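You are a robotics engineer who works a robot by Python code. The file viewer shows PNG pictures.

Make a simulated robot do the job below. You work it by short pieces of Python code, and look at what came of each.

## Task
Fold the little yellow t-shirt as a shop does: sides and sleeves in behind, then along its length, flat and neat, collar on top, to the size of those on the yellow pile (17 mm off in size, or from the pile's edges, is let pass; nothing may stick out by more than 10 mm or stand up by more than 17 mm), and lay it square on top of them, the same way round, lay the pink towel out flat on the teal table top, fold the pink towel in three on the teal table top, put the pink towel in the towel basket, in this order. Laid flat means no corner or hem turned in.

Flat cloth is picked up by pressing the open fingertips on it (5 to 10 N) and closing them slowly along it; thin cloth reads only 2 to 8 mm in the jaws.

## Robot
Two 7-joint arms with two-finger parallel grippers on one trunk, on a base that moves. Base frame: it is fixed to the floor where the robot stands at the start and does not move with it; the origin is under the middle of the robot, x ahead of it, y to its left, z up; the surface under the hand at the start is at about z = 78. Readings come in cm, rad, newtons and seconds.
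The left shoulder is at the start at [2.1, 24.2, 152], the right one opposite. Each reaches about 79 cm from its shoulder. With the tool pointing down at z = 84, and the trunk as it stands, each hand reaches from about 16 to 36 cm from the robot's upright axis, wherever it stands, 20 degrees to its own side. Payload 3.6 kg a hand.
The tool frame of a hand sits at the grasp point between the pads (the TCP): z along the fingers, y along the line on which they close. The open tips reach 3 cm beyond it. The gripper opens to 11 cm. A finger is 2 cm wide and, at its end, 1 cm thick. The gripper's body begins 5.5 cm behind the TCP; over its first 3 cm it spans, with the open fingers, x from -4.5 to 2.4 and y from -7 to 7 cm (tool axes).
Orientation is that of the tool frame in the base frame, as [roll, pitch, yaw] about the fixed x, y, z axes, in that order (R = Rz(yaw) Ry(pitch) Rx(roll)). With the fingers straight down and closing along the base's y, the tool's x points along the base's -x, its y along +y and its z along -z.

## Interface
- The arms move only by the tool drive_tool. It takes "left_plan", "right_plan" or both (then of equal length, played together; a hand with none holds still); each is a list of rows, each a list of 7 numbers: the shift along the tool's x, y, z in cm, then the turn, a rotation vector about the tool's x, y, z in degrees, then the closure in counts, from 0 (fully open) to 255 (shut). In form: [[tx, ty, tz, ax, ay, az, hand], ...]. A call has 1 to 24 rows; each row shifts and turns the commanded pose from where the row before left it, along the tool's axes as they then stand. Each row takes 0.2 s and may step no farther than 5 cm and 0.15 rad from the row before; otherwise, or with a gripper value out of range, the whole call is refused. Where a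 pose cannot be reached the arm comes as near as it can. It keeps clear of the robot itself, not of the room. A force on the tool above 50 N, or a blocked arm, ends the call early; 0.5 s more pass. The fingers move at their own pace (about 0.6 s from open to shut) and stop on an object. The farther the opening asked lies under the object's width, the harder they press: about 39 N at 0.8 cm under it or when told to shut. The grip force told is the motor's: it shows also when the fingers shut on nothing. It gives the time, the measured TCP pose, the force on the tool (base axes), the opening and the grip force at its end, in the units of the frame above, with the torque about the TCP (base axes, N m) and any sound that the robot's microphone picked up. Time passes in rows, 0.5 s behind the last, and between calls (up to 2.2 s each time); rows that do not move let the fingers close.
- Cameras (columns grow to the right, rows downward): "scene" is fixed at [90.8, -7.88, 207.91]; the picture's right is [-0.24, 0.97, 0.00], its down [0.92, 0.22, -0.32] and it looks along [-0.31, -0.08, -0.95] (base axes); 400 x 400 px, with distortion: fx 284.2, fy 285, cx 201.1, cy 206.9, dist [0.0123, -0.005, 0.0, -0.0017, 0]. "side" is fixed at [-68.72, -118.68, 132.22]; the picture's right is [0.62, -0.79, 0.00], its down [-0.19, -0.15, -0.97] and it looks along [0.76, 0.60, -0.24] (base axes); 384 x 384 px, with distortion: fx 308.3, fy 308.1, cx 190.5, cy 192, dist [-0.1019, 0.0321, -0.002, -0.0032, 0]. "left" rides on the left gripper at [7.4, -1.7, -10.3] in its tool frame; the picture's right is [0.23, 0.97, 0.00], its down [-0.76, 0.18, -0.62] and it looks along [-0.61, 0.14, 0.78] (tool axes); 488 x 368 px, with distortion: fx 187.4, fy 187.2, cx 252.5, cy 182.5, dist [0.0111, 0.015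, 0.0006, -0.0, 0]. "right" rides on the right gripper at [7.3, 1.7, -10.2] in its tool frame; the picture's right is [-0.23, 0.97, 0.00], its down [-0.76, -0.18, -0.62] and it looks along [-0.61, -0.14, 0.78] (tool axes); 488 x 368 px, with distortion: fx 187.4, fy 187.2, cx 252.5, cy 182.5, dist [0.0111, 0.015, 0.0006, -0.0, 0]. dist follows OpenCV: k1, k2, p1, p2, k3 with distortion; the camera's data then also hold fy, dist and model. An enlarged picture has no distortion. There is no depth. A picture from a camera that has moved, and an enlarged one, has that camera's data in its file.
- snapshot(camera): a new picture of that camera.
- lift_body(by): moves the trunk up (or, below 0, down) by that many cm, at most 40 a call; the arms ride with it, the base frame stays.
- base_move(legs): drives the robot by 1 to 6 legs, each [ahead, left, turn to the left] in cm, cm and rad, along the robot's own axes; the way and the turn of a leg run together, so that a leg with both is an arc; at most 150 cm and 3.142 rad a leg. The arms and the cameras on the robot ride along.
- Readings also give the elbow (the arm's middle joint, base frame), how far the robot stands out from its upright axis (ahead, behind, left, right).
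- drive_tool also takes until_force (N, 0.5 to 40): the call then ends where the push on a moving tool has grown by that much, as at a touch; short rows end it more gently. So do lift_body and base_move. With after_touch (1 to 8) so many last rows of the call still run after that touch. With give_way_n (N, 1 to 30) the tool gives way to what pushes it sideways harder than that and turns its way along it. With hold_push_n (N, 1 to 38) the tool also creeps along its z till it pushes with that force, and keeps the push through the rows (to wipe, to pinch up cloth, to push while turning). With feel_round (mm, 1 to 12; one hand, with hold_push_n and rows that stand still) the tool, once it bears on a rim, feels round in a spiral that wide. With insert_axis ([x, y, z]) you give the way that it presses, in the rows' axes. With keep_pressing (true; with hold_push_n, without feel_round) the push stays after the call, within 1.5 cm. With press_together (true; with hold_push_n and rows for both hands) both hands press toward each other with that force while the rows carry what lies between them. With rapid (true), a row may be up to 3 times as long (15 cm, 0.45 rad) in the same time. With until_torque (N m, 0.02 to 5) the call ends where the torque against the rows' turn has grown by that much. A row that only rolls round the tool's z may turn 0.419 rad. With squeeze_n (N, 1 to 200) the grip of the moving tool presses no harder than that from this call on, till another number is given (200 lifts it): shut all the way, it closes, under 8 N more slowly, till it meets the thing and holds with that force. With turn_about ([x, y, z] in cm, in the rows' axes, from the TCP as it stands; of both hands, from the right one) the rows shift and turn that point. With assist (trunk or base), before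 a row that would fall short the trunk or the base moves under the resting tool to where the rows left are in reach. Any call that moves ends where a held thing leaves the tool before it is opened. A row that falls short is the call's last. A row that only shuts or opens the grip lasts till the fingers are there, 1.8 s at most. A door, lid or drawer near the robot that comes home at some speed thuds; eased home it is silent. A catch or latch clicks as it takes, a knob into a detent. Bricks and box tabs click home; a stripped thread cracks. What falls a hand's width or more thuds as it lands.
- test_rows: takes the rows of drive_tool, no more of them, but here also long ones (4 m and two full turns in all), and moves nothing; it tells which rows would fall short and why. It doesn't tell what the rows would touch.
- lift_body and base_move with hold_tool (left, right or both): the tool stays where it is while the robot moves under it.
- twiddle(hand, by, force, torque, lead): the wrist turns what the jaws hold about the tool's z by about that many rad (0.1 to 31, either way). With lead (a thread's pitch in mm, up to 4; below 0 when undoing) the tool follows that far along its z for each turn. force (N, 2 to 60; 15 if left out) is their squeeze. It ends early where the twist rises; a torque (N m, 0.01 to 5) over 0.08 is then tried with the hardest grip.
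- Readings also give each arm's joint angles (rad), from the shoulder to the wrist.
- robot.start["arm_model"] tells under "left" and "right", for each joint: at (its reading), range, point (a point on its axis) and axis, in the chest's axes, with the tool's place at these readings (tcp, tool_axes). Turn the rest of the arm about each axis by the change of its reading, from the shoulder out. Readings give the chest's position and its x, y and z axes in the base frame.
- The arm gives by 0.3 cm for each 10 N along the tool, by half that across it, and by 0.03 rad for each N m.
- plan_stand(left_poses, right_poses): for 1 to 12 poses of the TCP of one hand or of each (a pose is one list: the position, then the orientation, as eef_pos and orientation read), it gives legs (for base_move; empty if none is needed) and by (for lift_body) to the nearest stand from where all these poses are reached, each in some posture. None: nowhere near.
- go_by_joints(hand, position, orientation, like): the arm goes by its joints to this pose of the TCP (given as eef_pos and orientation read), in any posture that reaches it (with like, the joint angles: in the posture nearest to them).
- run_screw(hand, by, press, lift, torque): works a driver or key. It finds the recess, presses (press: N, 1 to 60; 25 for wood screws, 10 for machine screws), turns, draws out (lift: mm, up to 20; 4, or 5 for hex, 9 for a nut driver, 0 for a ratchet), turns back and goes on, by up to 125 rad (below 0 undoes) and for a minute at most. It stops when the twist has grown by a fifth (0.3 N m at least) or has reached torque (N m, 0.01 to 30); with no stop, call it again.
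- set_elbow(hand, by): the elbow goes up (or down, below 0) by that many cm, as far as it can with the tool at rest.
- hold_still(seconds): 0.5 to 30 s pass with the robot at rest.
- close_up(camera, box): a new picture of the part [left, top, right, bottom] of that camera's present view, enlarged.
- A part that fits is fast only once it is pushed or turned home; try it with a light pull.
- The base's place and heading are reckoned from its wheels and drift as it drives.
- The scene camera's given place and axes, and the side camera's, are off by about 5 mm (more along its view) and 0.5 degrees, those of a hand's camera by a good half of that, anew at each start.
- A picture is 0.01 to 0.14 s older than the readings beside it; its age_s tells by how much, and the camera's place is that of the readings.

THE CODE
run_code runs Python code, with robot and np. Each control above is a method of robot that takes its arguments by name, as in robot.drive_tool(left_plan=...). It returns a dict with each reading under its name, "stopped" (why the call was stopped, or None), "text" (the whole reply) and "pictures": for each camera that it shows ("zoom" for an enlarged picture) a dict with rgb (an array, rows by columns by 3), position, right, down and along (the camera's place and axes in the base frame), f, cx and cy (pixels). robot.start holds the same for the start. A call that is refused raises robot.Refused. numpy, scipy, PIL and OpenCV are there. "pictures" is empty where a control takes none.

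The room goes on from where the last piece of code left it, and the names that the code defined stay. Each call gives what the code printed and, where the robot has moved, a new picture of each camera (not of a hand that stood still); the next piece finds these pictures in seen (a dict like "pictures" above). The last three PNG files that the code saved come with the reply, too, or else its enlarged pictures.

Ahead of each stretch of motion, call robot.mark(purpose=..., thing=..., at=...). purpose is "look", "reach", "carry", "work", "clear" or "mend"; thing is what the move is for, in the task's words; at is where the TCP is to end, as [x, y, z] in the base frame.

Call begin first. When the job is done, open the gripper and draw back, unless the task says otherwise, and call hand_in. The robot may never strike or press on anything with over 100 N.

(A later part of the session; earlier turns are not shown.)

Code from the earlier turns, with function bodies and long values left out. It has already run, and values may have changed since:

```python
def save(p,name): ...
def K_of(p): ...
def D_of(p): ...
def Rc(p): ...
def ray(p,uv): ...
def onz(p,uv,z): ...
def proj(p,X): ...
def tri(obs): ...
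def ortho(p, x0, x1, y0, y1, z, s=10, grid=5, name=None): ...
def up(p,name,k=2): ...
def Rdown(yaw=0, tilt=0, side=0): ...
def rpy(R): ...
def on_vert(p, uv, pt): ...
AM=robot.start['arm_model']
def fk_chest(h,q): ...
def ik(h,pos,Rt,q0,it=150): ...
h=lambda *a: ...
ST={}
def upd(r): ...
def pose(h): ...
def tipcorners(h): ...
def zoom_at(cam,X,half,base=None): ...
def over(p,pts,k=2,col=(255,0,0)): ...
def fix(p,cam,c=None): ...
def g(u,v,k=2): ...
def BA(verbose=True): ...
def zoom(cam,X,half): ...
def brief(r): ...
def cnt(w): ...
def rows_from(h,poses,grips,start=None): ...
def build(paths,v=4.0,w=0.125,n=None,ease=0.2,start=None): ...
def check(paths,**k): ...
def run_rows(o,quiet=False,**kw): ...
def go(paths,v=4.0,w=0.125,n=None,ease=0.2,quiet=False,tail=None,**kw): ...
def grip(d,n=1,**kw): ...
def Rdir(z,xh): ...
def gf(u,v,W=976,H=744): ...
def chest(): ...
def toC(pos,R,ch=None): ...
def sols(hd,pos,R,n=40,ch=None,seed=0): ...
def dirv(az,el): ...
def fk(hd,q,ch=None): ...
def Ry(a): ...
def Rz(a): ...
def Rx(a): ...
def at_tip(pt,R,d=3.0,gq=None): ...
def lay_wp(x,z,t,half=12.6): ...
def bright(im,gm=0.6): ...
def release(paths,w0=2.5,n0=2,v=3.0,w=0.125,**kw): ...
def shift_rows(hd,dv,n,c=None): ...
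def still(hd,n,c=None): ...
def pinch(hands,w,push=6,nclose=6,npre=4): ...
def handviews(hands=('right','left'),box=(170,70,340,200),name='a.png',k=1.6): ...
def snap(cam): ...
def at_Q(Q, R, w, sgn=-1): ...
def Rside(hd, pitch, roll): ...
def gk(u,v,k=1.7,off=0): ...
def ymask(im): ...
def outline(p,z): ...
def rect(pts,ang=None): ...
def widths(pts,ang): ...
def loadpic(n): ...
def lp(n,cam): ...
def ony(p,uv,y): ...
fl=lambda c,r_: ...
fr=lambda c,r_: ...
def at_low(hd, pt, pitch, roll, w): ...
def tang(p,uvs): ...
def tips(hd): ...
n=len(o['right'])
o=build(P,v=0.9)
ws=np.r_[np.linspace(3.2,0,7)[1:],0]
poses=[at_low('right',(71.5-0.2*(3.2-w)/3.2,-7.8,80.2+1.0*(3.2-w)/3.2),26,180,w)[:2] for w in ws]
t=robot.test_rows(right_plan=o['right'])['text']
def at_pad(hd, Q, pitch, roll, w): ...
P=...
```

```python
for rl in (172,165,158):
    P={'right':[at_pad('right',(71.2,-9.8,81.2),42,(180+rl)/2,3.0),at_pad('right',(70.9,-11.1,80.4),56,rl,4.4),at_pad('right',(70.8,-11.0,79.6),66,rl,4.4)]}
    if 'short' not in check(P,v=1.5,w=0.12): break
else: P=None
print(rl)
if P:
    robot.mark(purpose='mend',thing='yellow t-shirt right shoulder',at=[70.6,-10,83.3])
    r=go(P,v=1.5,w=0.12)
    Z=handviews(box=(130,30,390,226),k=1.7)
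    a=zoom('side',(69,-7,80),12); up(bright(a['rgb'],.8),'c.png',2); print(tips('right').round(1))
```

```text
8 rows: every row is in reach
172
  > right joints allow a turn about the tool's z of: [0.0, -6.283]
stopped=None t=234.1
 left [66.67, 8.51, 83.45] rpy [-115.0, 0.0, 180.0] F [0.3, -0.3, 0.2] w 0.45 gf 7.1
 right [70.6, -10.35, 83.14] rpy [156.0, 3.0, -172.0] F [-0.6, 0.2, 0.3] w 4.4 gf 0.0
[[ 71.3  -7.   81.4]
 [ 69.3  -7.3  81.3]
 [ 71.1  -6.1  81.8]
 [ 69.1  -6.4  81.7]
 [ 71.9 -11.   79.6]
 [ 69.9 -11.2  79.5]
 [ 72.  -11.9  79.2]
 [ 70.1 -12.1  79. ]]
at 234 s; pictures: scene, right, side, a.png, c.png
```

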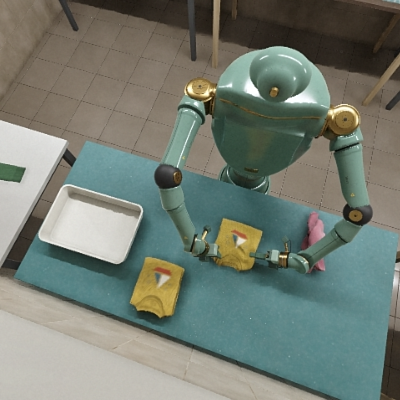

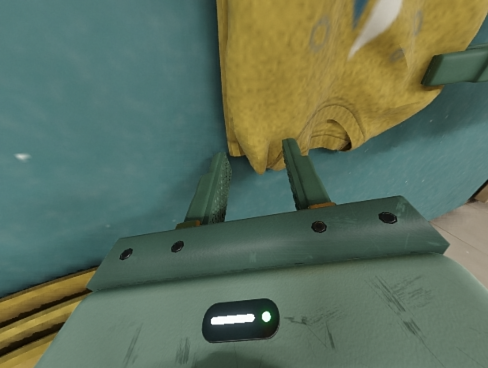

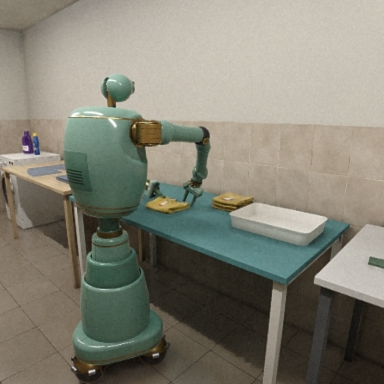

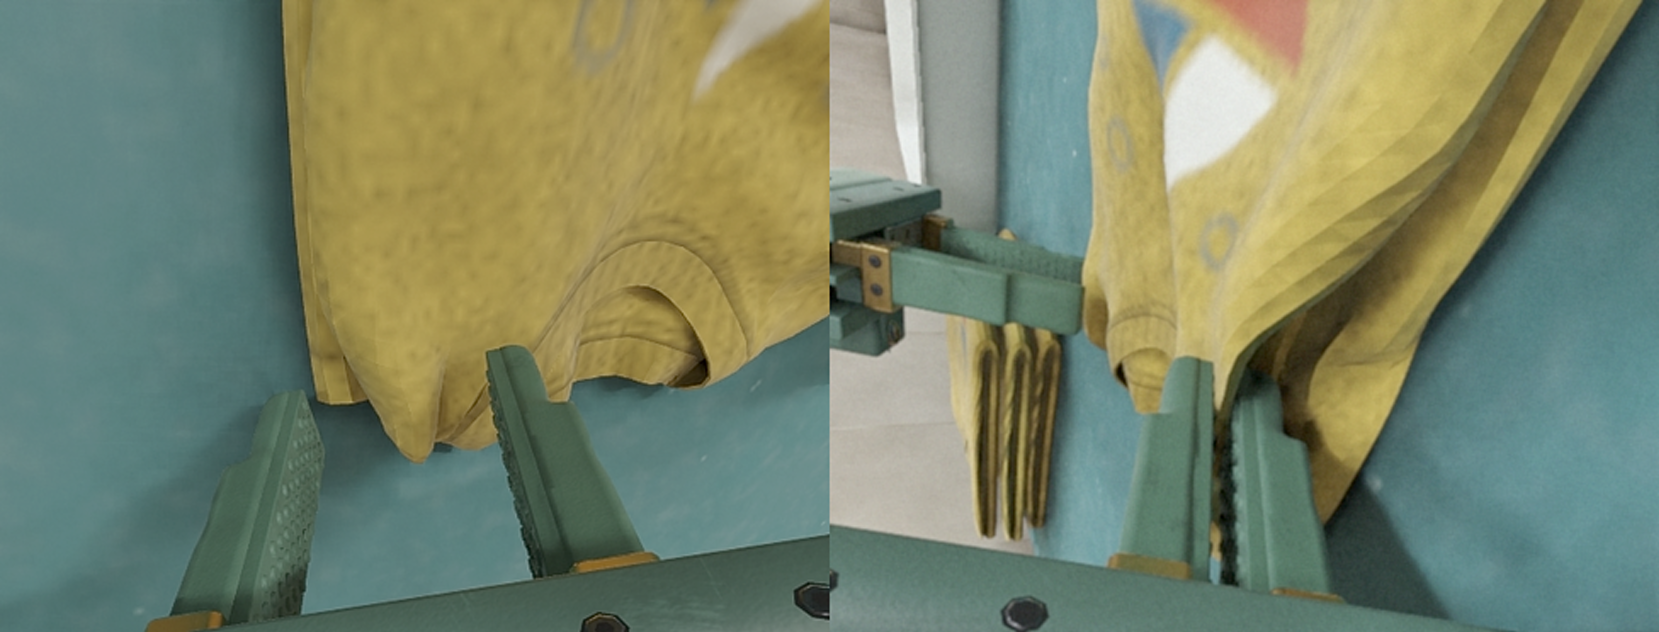

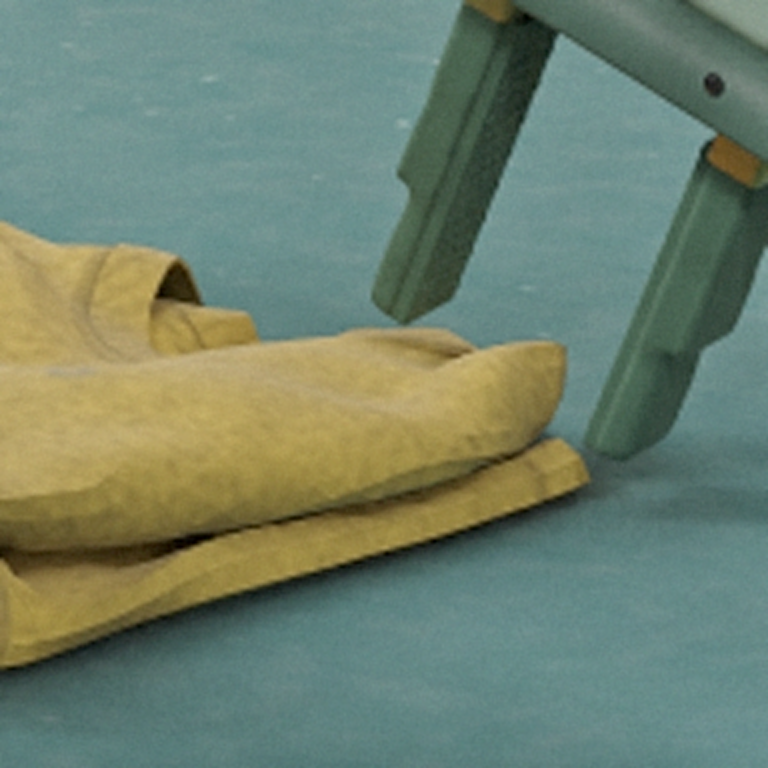

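```python
def pad_close(hd,Q0,Q1,pitch,roll,w0,n=6):
    ws=np.r_[np.linspace(w0,0,n+1)[1:],0]
    ps=[at_pad(hd,np.array(Q0)+(np.array(Q1)-np.array(Q0))*(w0-w)/w0,pitch,roll,w)[:2] for w in ws]
    return rows_from(hd,ps,[cnt(w) for w in ws],start=at_pad(hd,Q0,pitch,roll,w0)[:2])
for rl in (166,160,152):
    Q0=(70.8,-10.2,79.45)
    o=build({'right':[at_pad('right',Q0,77,rl,3.7)]},v=1,w=0.1)
    o['right']+=pad_close('right',Q0,(70.7,-8.5,79.55),77,rl,3.7)
    t=robot.test_rows(right_plan=o['right'])['text']; print(rl,len(o['right']),t)
    if 'short' not in t:
        robot.mark(purpose='mend',thing='yellow t-shirt right shoulder',at=[70.6,-9.2,82.5])
        r=run_rows(o)
        Z=handviews(box=(130,30,390,226),k=1.7)
        a=zoom('side',(69,-7,80),12); up(bright(a['rgb'],.8),'c.png',2); print(tips('right').round(1))
        break
```

```text
166 10 right hand would fall short: row 1, 2, 3 (row 1: joint 3, 7 at its end (1 is at the shoulder); short by 0.5 cm and 0.07 rad; another posture of the arm reaches the last pose; with assist the robot looks for a place from which the rows are in reach)
160 11 right hand would fall short: row 1, 2, 3 (row 1: joint 3, 7 at its end (1 is at the shoulder); short by 0.4 cm and 0.052 rad; another posture of the arm reaches the last pose; with assist the robot looks for a place from which the rows are in reach)
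152 12 right hand would fall short: row 1, 4 (row 1: joint 3, 7 at its end (1 is at the shoulder); short by 0.3 cm and 0.052 rad; another posture of the arm reaches the last pose; with assist the robot looks for a place from which the rows are in reach)
at 234 s; pictures: scene, side
```

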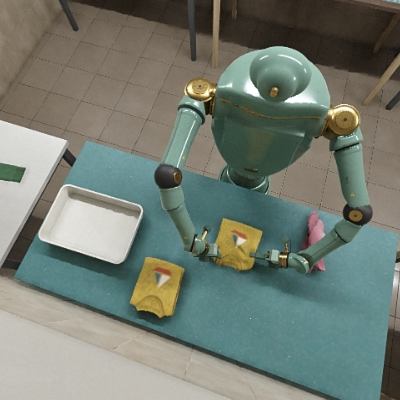

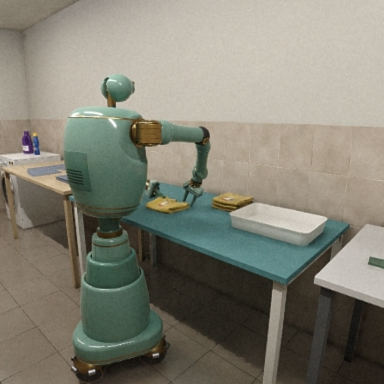

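```python
print(ST['right_joint angles'],AM['right']['range'])
rl=170; pt=66
Q0=(70.8,-9.9,79.45)
o=build({'right':[at_pad('right',Q0,pt,rl,3.9)]},v=1,w=0.1)
ws=[3.3,2.6,1.9,1.2,0.6,0,0]; Qs=[(70.8,-9.5,79.3),(70.8,-9.1,79.25),(70.8,-8.8,79.3),(70.8,-8.6,79.4),(70.8,-8.5,79.5),(70.8,-8.4,79.6),(70.8,-8.4,79.6)]
o['right']+=rows_from('right',[at_pad('right',q_,pt,rl,w)[:2] for q_,w in zip(Qs,ws)],[cnt(w) for w in ws],start=at_pad('right',Q0,pt,rl,3.9)[:2])
t=robot.test_rows(right_plan=o['right'])['text']; print(len(o['right']),t)
if 'short' not in t:
    robot.mark(purpose='mend',thing='yellow t-shirt right shoulder',at=[70.6,-9.6,82.3])
    r=run_rows(o)
    Z=handviews(box=(130,30,390,226),k=1.7)
    a=zoom('side',(69,-7,80),12); up(bright(a['rgb'],.8),'c.png',2); print(tips('right').round(1))
```

```text
[1.662, 0.161, -2.576, 1.182, -0.459, 0.552, 3.0] [[-1.15192, 2.96706], [-0.40143, 2.56563], [-2.56563, 2.56563], [0.03491, 2.51327], [-2.86234, 2.86234], [-2.86234, 2.86234], [-3.00197, 3.00197]]
9 right hand would fall short: row 2 (row 2: joint 3, 7 at its end (1 is at the shoulder); short by 0.6 cm and 0.017 rad; another posture of the arm reaches the last pose; with assist the robot looks for a place from which the rows are in reach)
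at 234 s; pictures: scene, side
```

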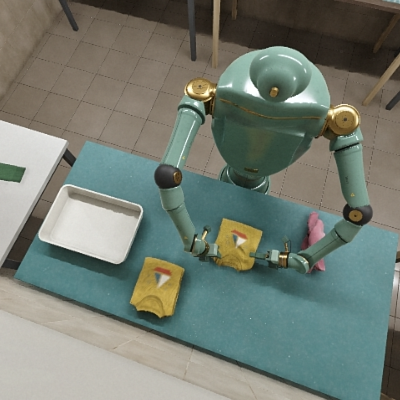

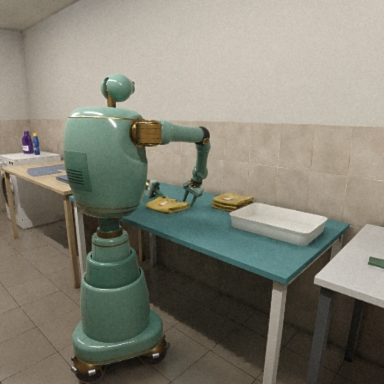

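```python
done=False
for rl,pt in ((158,72),(158,68),(152,72),(152,68),(158,64),(165,62)):
    Q0=(70.9,-9.9,79.5)
    o=build({'right':[at_pad('right',(70.8,-10.8,79.7),66,rl+3,4.3),at_pad('right',Q0,pt,rl,3.8)]},v=1,w=0.12)
    ws=[3.2,2.6,1.9,1.2,0.6,0,0]; Qs=[(70.85,-9.5,79.4),(70.8,-9.1,79.35),(70.75,-8.8,79.35),(70.7,-8.6,79.4),(70.65,-8.5,79.5),(70.6,-8.4,79.6),(70.6,-8.4,79.6)]
    o['right']+=rows_from('right',[at_pad('right',q_,pt,rl,w)[:2] for q_,w in zip(Qs,ws)],[cnt(w) for w in ws],start=at_pad('right',Q0,pt,rl,3.8)[:2])
    t=robot.test_rows(right_plan=o['right'])['text']; print(rl,pt,len(o['right']),t[:150])
    if 'short' not in t:
        robot.mark(purpose='mend',thing='yellow t-shirt right shoulder',at=[70.6,-9.6,82.3])
        r=run_rows(o)
        Z=handviews(box=(130,30,390,226),k=1.7)
        a=zoom('side',(69,-7,80),12); up(bright(a['rgb'],.8),'c.png',2); print(tips('right').round(1),ST['right_joint angles'])
        break
```

```text
158 72 11 right hand would fall short: row 4 (row 4: joint 3, 7 at its end (1 is at the shoulder); short by 0.6 cm and 0.052 rad; another posture of the arm rea
158 68 10 every row is in reach
  > right joints allow a turn about the tool's z of: [0.0, -6.109]
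stopped=None t=236.2
 left [66.68, 8.51, 83.44] rpy [-115.0, 0.0, 180.0] F [0.0, -0.3, 0.5] w 0.45 gf 7.0
 right [70.52, -9.41, 82.52] rpy [160.0, 8.0, -160.0] F [-0.7, 0.5, 0.5] w 0.34 gf 39.5
[[71.4 -7.8 79.9]
 [69.5 -8.5 79.6]
 [71.  -7.  80.3]
 [69.2 -7.7 80. ]
 [71.5 -8.1 79.8]
 [69.7 -8.8 79.5]
 [71.9 -9.  79.5]
 [70.  -9.7 79.2]] [1.649, 0.12, -2.567, 1.166, -0.595, 0.548, 2.913]
at 236 s; pictures: scene, right, side, a.png, c.png
```

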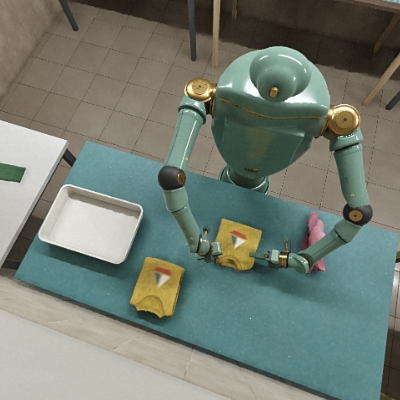

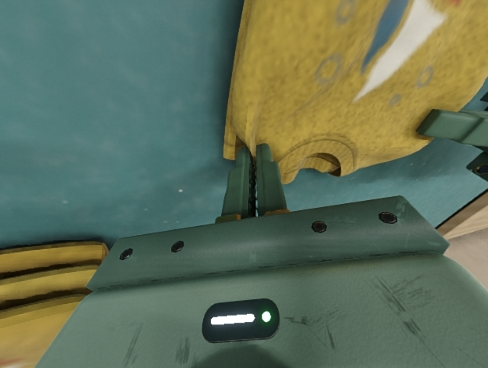

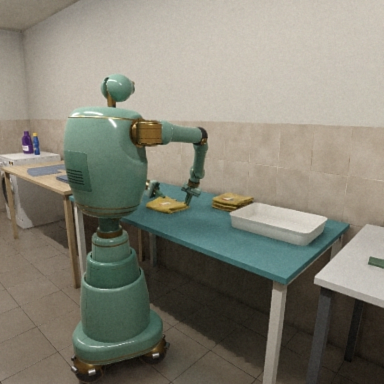

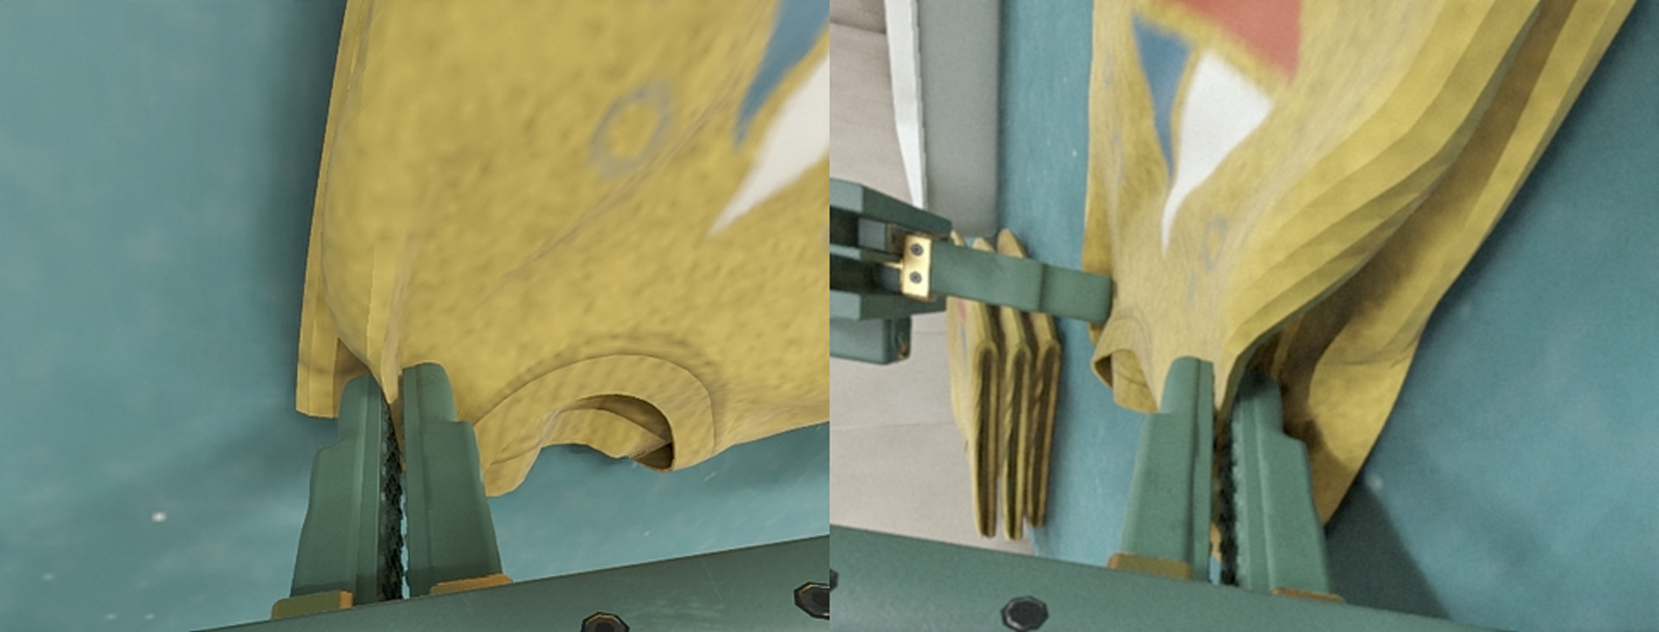

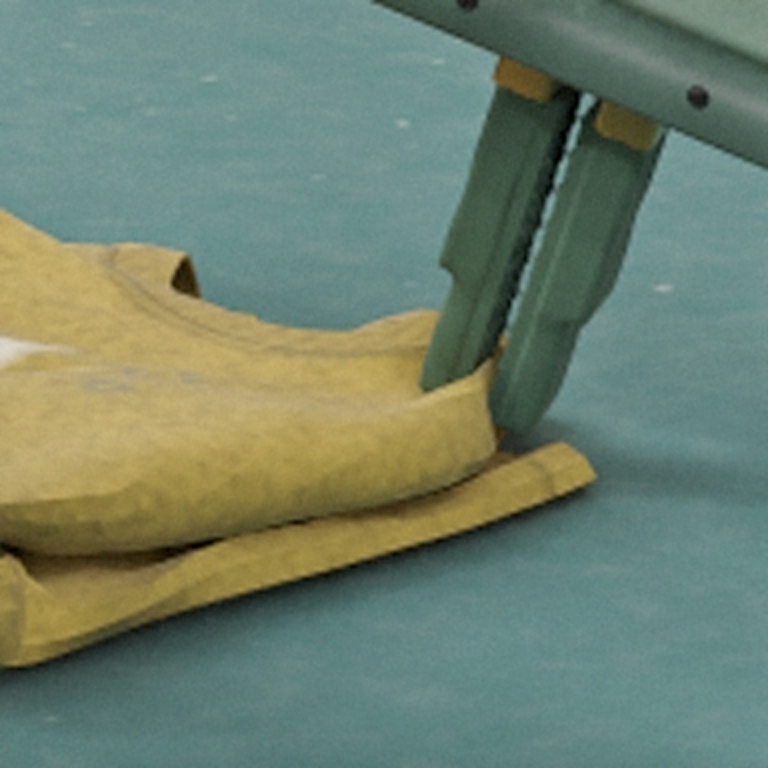

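```python
Lw=[(65.3,5.9,85.3,20,160),(61,6.2,89.7,12,128),(53.3,6.6,92,10,92),(45.5,7.0,90,10,58),(40.5,7.4,85,16,30),(38.8,7.6,81.6,28,16)]
Rw=[(68.3,-7.9,86.0,45,145),(62.2,-7.3,93.2,24,120),(51.9,-6.6,96.4,14,88),(41.6,-5.9,93.6,12,54),(35.2,-5.4,86.8,16,26),(33,-5.1,81.6,28,10)]
P={'left':[at_tip(w[:3],Rside('left',*w[3:])) for w in Lw],'right':[at_tip(w[:3],Rside('right',*w[3:])) for w in Rw]}
if 'short' not in check(P,w=0.135,ease=0.12):
    robot.mark(purpose='mend',thing='yellow t-shirt length fold',at=[36,1,83])
    r=go(P,w=0.135,ease=0.12)
    Z=handviews(box=(100,0,400,225),k=1.7)
    a=zoom('side',(50,0,80),32); up(bright(a['rgb'],.8),'c.png',2.2)
    b=zoom('scene',(52,0,79),56); ortho(b,26,78,-15,17,79.0,s=21,grid=2,name='b.png')
```

```text
27 rows: every row is in reach
  > left joints allow a turn about the tool's z of: [4.363, -2.967] | right joints allow a turn about the tool's z of: [2.967, -4.538]
  > left joints allow a turn about the tool's z of: [3.142, -5.061] | right joints allow a turn about the tool's z of: [5.411, -3.665]
stopped=None t=242.8
 left [38.79, 10.24, 83.08] rpy [119.0, 14.0, 8.0] F [0.6, -0.2, 0.2] w 0.45 gf 8.1
 right [32.96, -7.64, 82.78] rpy [-118.0, 9.0, -5.0] F [-0.9, 0.2, 0.2] w 0.3 gf 39.3
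at 243 s; pictures: scene, right, left, side, a.png, c.png, b.png
```

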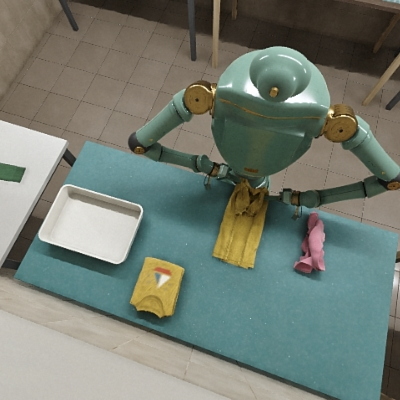

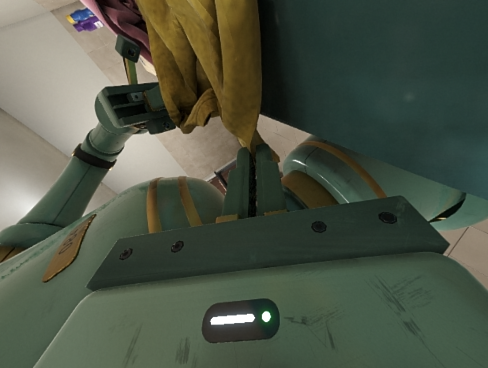

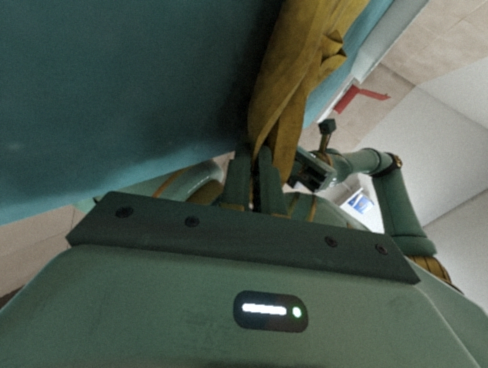

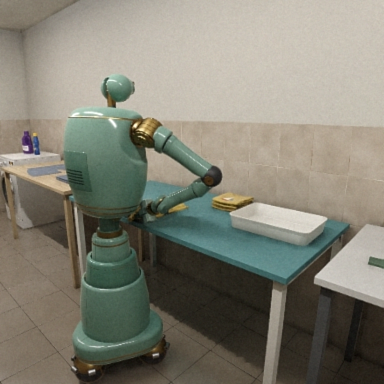

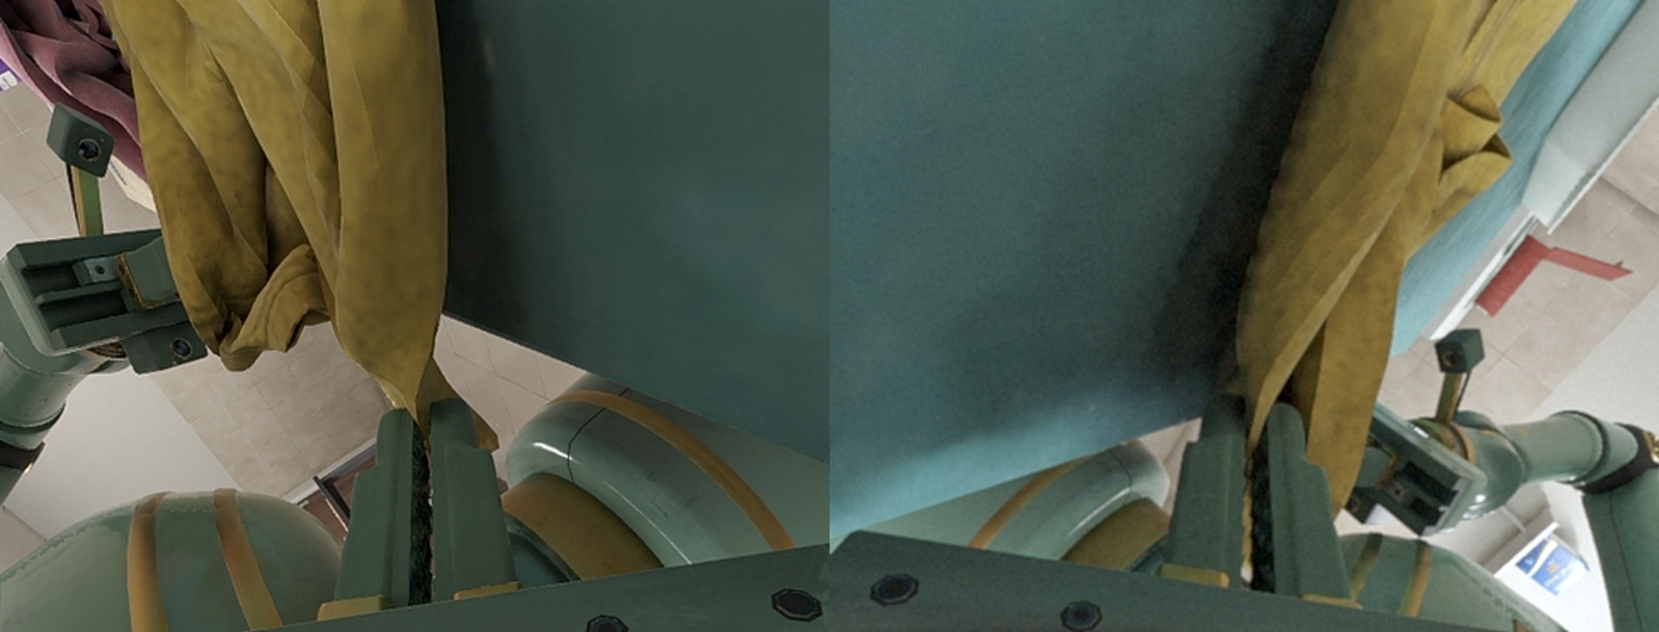

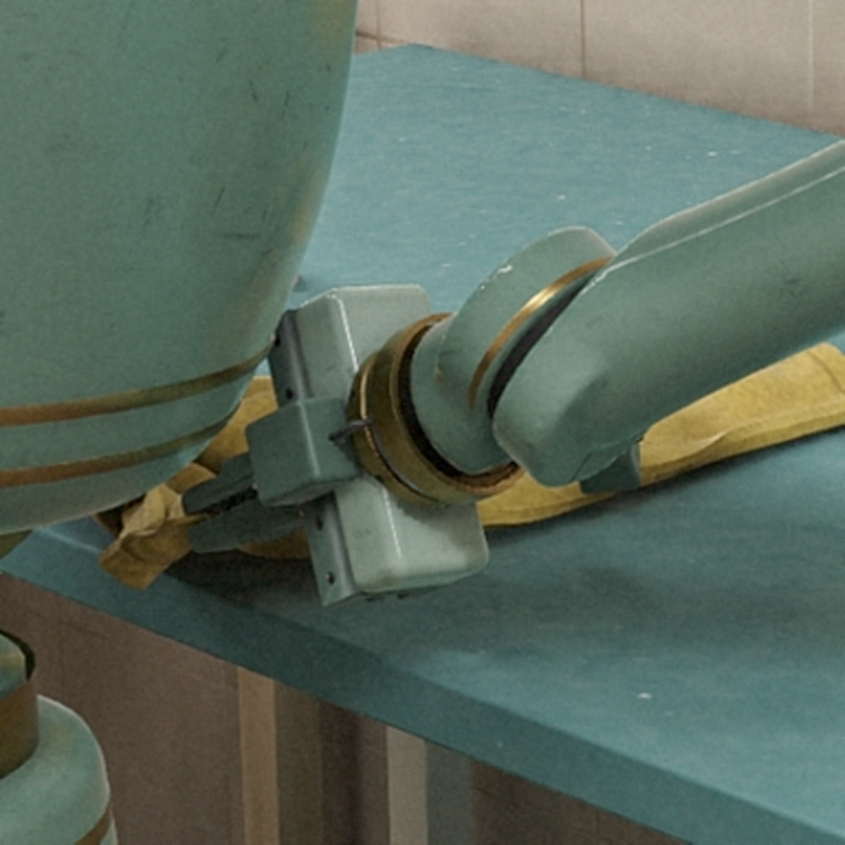

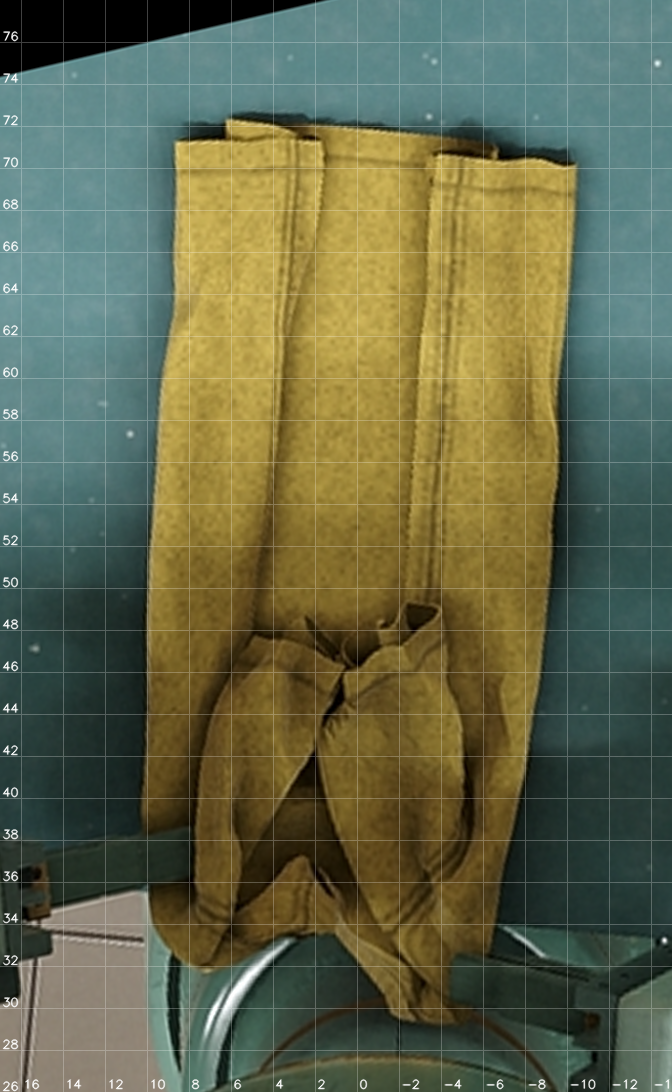

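```python
RLe=Rside('left',33,4); RRe=Rside('right',33,2)
P={'left':[at_tip((38.5,8.2,80.0),RLe)],'right':[at_tip((32.7,-5.7,80.0),RRe)]}
o=build(P,v=0.7,w=0.09)
for k,s in(('left',1),('right',-1)):
    p0,R_,_=P[k][-1]
    o[k]+=rows_from(k,[(p0+np.array([0,0,0.15]),R_),(p0+np.array([0,0,0.35]),R_)],[cnt(1.0),cnt(1.9)],start=(p0,R_))
    ps=[(p0+np.array([0,s*d,z]),R_) for d,z in((0.6,0.35),(1.6,0.3),(2.8,0.3),(4.2,0.5))]
    o[k]+=rows_from(k,ps,[cnt(1.9)]*4,start=(p0+np.array([0,0,0.35]),R_))
st={k:(P[k][-1][0]+np.array([0,s*4.2,0.5]),P[k][-1][1]) for k,s in(('left',1),('right',-1))}
P2={'left':[at_tip((40,14.5,83.5),Rside('left',40,15)),at_tip((45,13,89),Rside('left',62,70))],'right':[at_tip((35,-12.5,83.5),Rside('right',40,15)),at_tip((45,-11,89),Rside('right',62,70))]}
o2=build(P2,start=st,v=3,w=0.14,ease=0.1)
for k in o:
    for row in o2[k]: row[6]=cnt(1.9)
    o[k]+=o2[k]
t=robot.test_rows(left_plan=o['left'][:24],right_plan=o['right'][:24])['text']; print(len(o['left']),t)
if 'short' not in t:
    robot.mark(purpose='mend',thing='yellow t-shirt sleeves',at=[45,14.4,91.6])
    r=run_rows(o)
    Z=handviews(box=(60,0,430,279),k=1.7)
    a=zoom('side',(46,0,80),22); up(bright(a['rgb'],.8),'c.png',2.2)
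    b=zoom('scene',(52,0,79),56); ortho(b,26,78,-15,17,79.0,s=21,grid=2,name='b.png')
```

```text
21 every row is in reach
  > left joints allow a turn about the tool's z of: [5.76, -0.873] | right joints allow a turn about the tool's z of: [3.142, -3.491]
stopped=None t=247.7
 left [45.02, 14.34, 91.6] rpy [170.0, 26.0, 68.0] F [0.0, 0.2, 0.4] w 1.89 gf 0.1
 right [44.98, -12.32, 91.84] rpy [-170.0, 26.0, -67.0] F [-0.4, -0.1, 0.1] w 1.9 gf 0.1
at 248 s; pictures: scene, right, left, side, a.png, c.png, b.png
```

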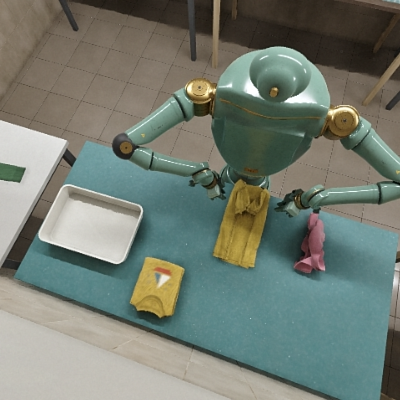

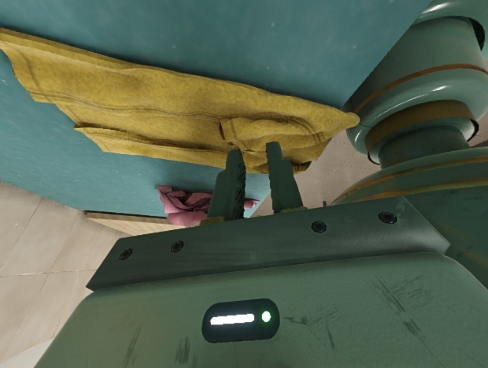

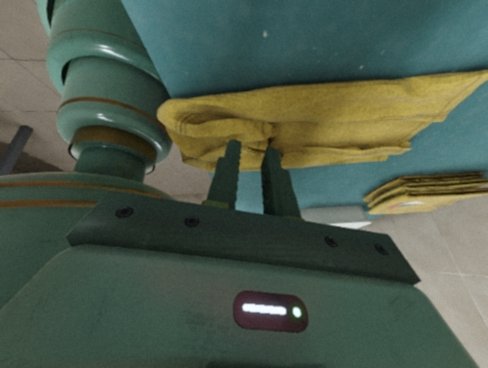

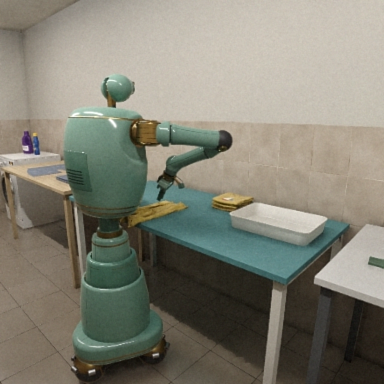

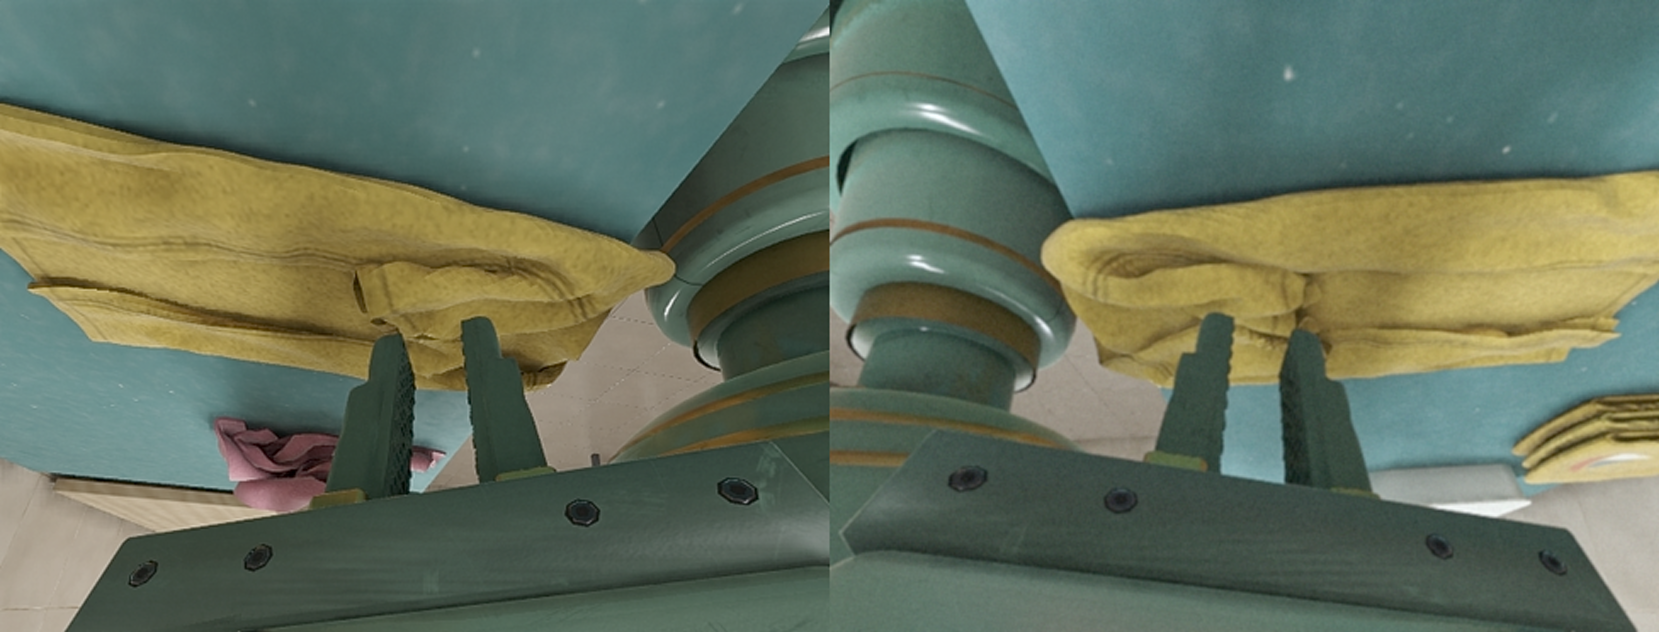

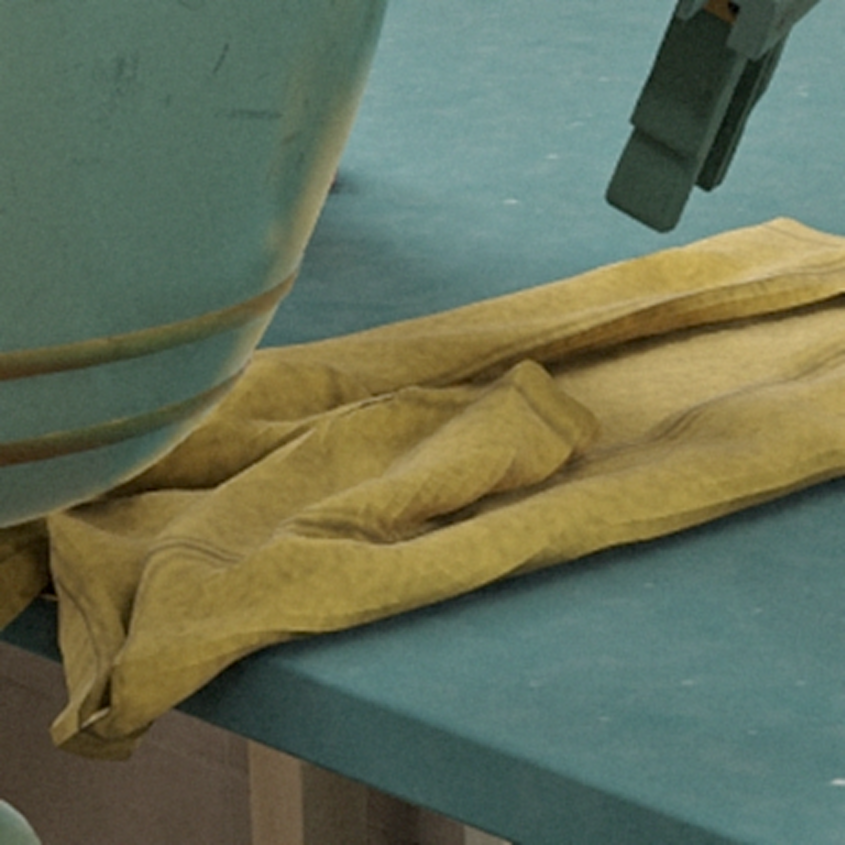

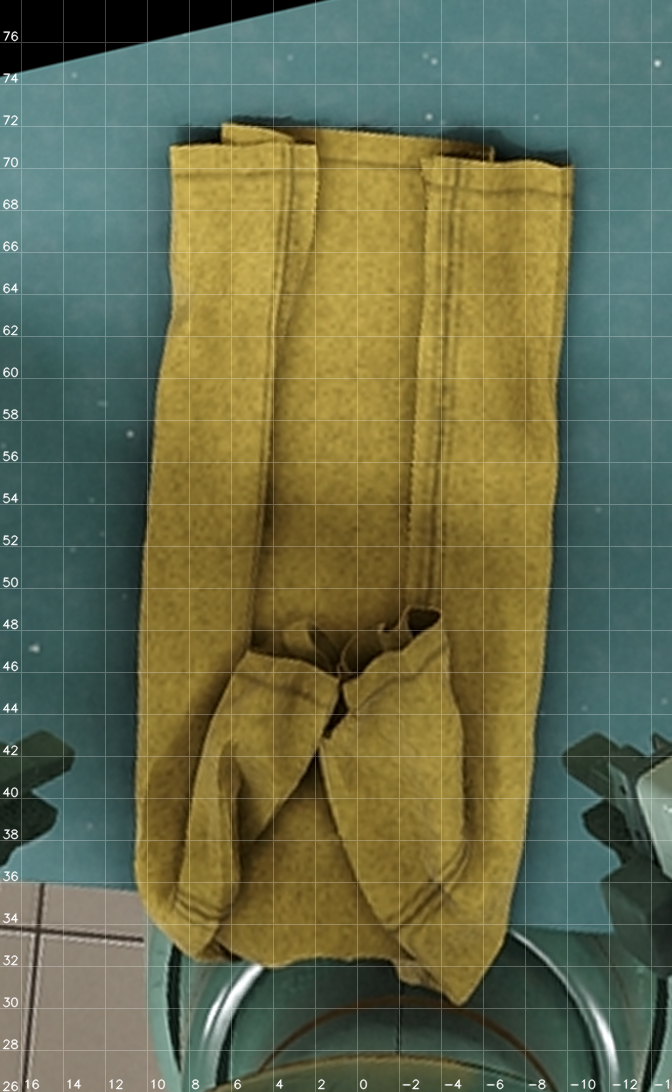

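```python
b=zoom('scene',(42,1,80),28); up(bright(b['rgb'],.6),'b.png',2.4)
zR=zoom('right',(44,0,80),62); zL=zoom('left',(44,2,80),62)
up(bright(zR['rgb'],.7),'a.png',2.2); up(bright(zL['rgb'],.7),'c.png',2.2); print(zR['rgb'].shape)
```

```text
(372, 488, 3)
at 248 s; pictures: b.png, a.png, c.png
```

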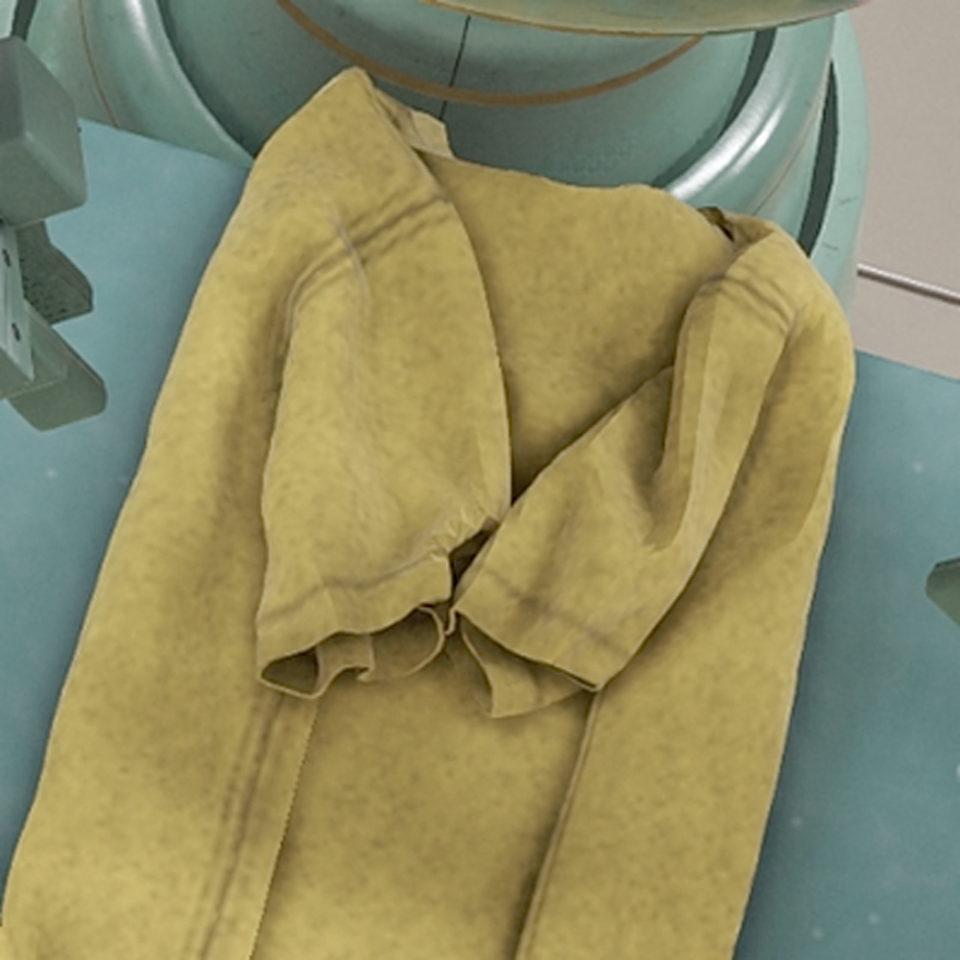

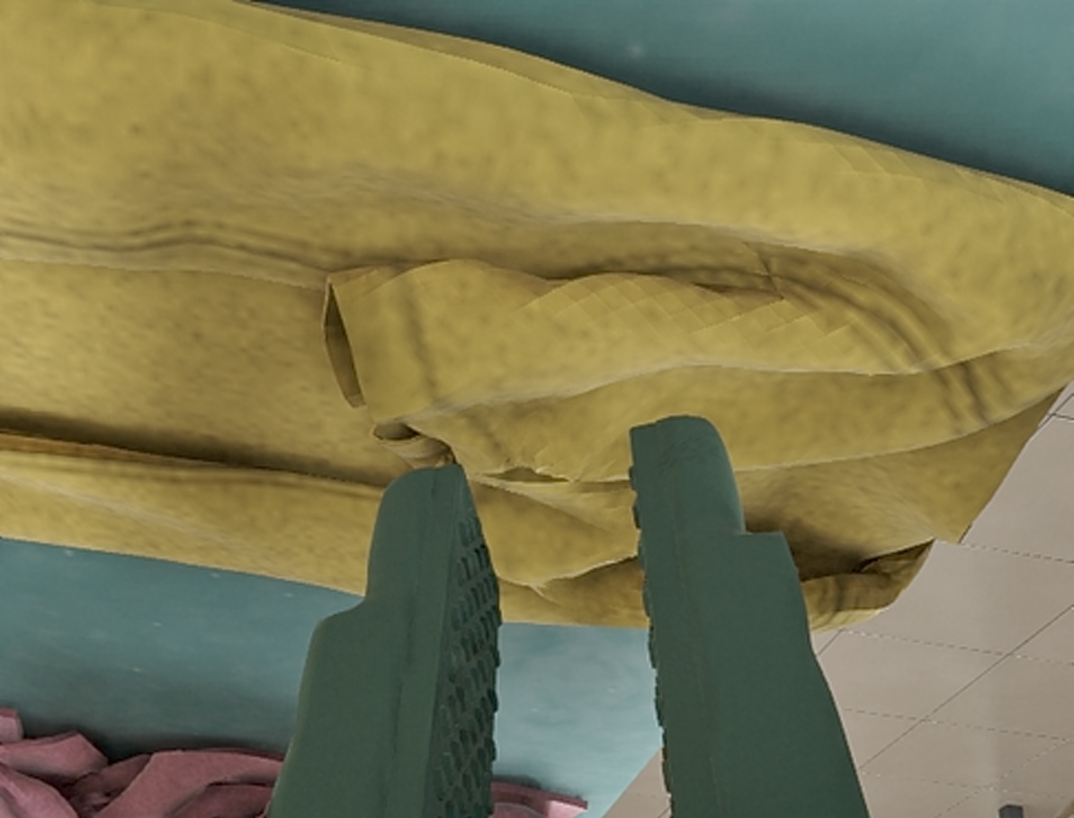

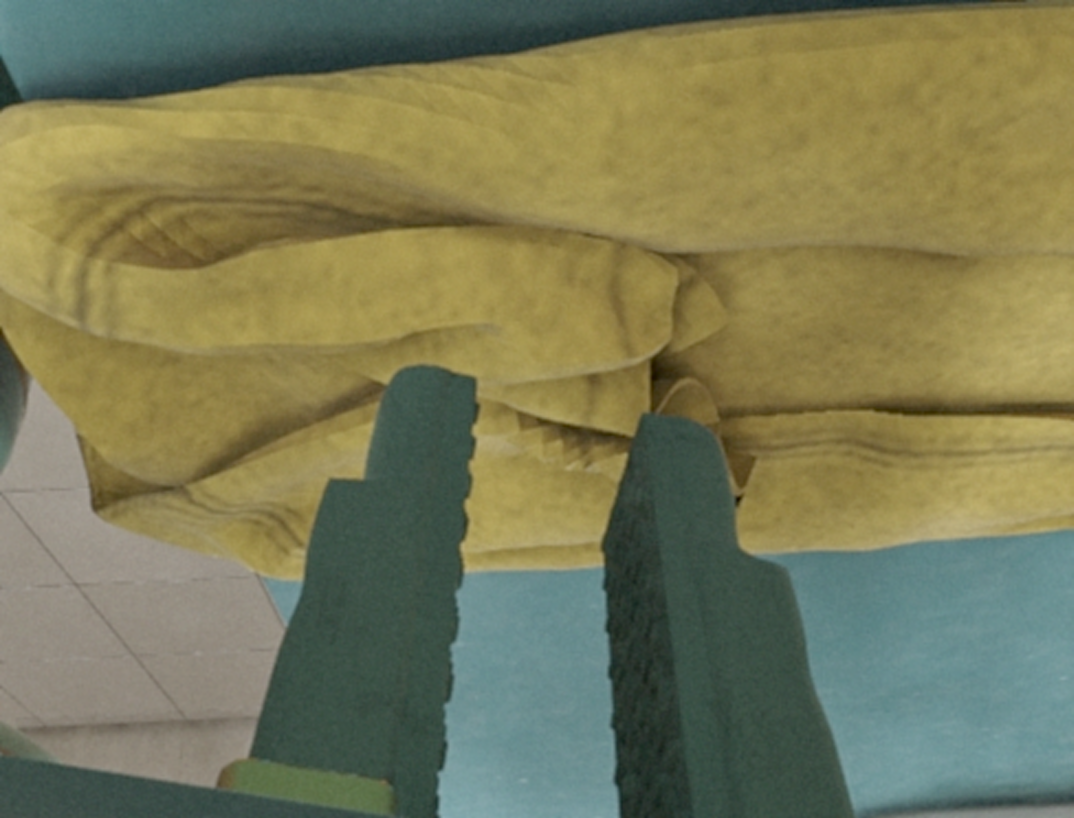

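```python
S_=lambda u,v:(b,g(u,v,2.4)); L_=lambda u,v:(zL,g(u,v,2.2)); R_2=lambda u,v:(zR,g(u,v,2.2)); D_=lambda u,v:(a,g(u,v,2.2))
for nm,obs in (('L M',[S_(598,690),L_(678,268)]),('L U',[S_(493,717),L_(725,325)]),('L T',[S_(455,610),L_(648,425)]),('L T r',[S_(455,610),R_2(470,478)]),
  ('R M',[S_(260,680),R_2(330,278)]),('R M side',[S_(260,680),D_(598,430)]),('R top',[S_(320,650),R_2(375,425)]),('R top side',[S_(320,650),D_(535,362)]),('R T',[S_(495,520),R_2(575,480)]),('R T side',[S_(495,520),D_(395,393)]),
  ('R armhole',[S_(350,255),R_2(935,365)]),('L armhole',[S_(740,295),L_(85,275)])):
    X,e=tri(obs); print(nm,X.round(2),np.round(e,2))
for uv in [(640,650),(700,570),(750,450)]: print('L outer ridge',onz(b,g(*uv,2.4),80).round(1))
for uv in [(258,620),(265,500),(275,400)]: print('R outer ridge',onz(b,g(*uv,2.4),80).round(1))
O=outline(zoom('scene',(52,0,79),56),79.0)
for x in range(35,72,3):
    s=O[np.abs(O[:,0]-x)<0.3]; print(x,s[:,1].max().round(1),s[:,1].min().round(1),np.ptp(s[:,1]).round(1),s[:,1].mean().round(1))
print(ST['left_joint angles'],ST['right_joint angles'],ST['chest position'])
```

```text
L M [47.3   5.21 79.12] [0.14 0.14]
L U [48.49  2.56 78.64] [0.07 0.07]
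L T [46.36  0.9  80.14] [0.24 0.24]
L T r [45.93  0.9  81.2 ] [0.54 0.54]
R M [48.95 -3.85 79.96] [0.31 0.31]
R M side [49.14 -3.91 79.77] [0.07 0.07]
R top [48.12 -2.43 82.25] [0.67 0.67]
R top side [48.42 -2.42 81.69] [0.26 0.26]
R T [43.16  1.46 80.68] [0.32 0.32]
R T side [44.38  0.74 81.43] [0.82 0.82]
R armhole [36.29 -3.97 80.55] [0.29 0.29]
L armhole [34.96  7.03 79.09] [0.23 0.23]
L outer ridge [46.1  6.  80. ]
L outer ridge [43.4  7.2 80. ]
L outer ridge [39.6  8.  80. ]
R outer ridge [47.6 -4.4 80. ]
R outer ridge [44.1 -4.8 80. ]
R outer ridge [41.1 -5.1 80. ]
35 10.3 -7.2 17.5 2.4
38 10.4 -7.9 18.3 1.3
41 10.5 -8.3 18.9 1.1
44 10.4 -8.5 18.8 1.0
47 10.4 -8.9 19.3 -0.3
50 10.3 -9.1 19.5 0.6
53 10.1 -9.3 19.4 0.4
56 9.8 -9.6 19.4 1.1
59 9.6 -9.5 19.1 1.1
62 9.1 -9.8 18.8 -0.4
65 8.8 -10.0 18.8 -0.6
68 8.7 -10.3 19.0 -0.8
71 8.8 -6.4 15.2 1.4
[1.218, 1.157, -1.81, 2.433, -2.347, 0.972, 2.302] [1.588, 0.817, -2.206, 2.421, 1.075, -0.822, 0.101] [22.24, -1.81, 124.92]
at 248 s; pictures: 596_zoom.png
```

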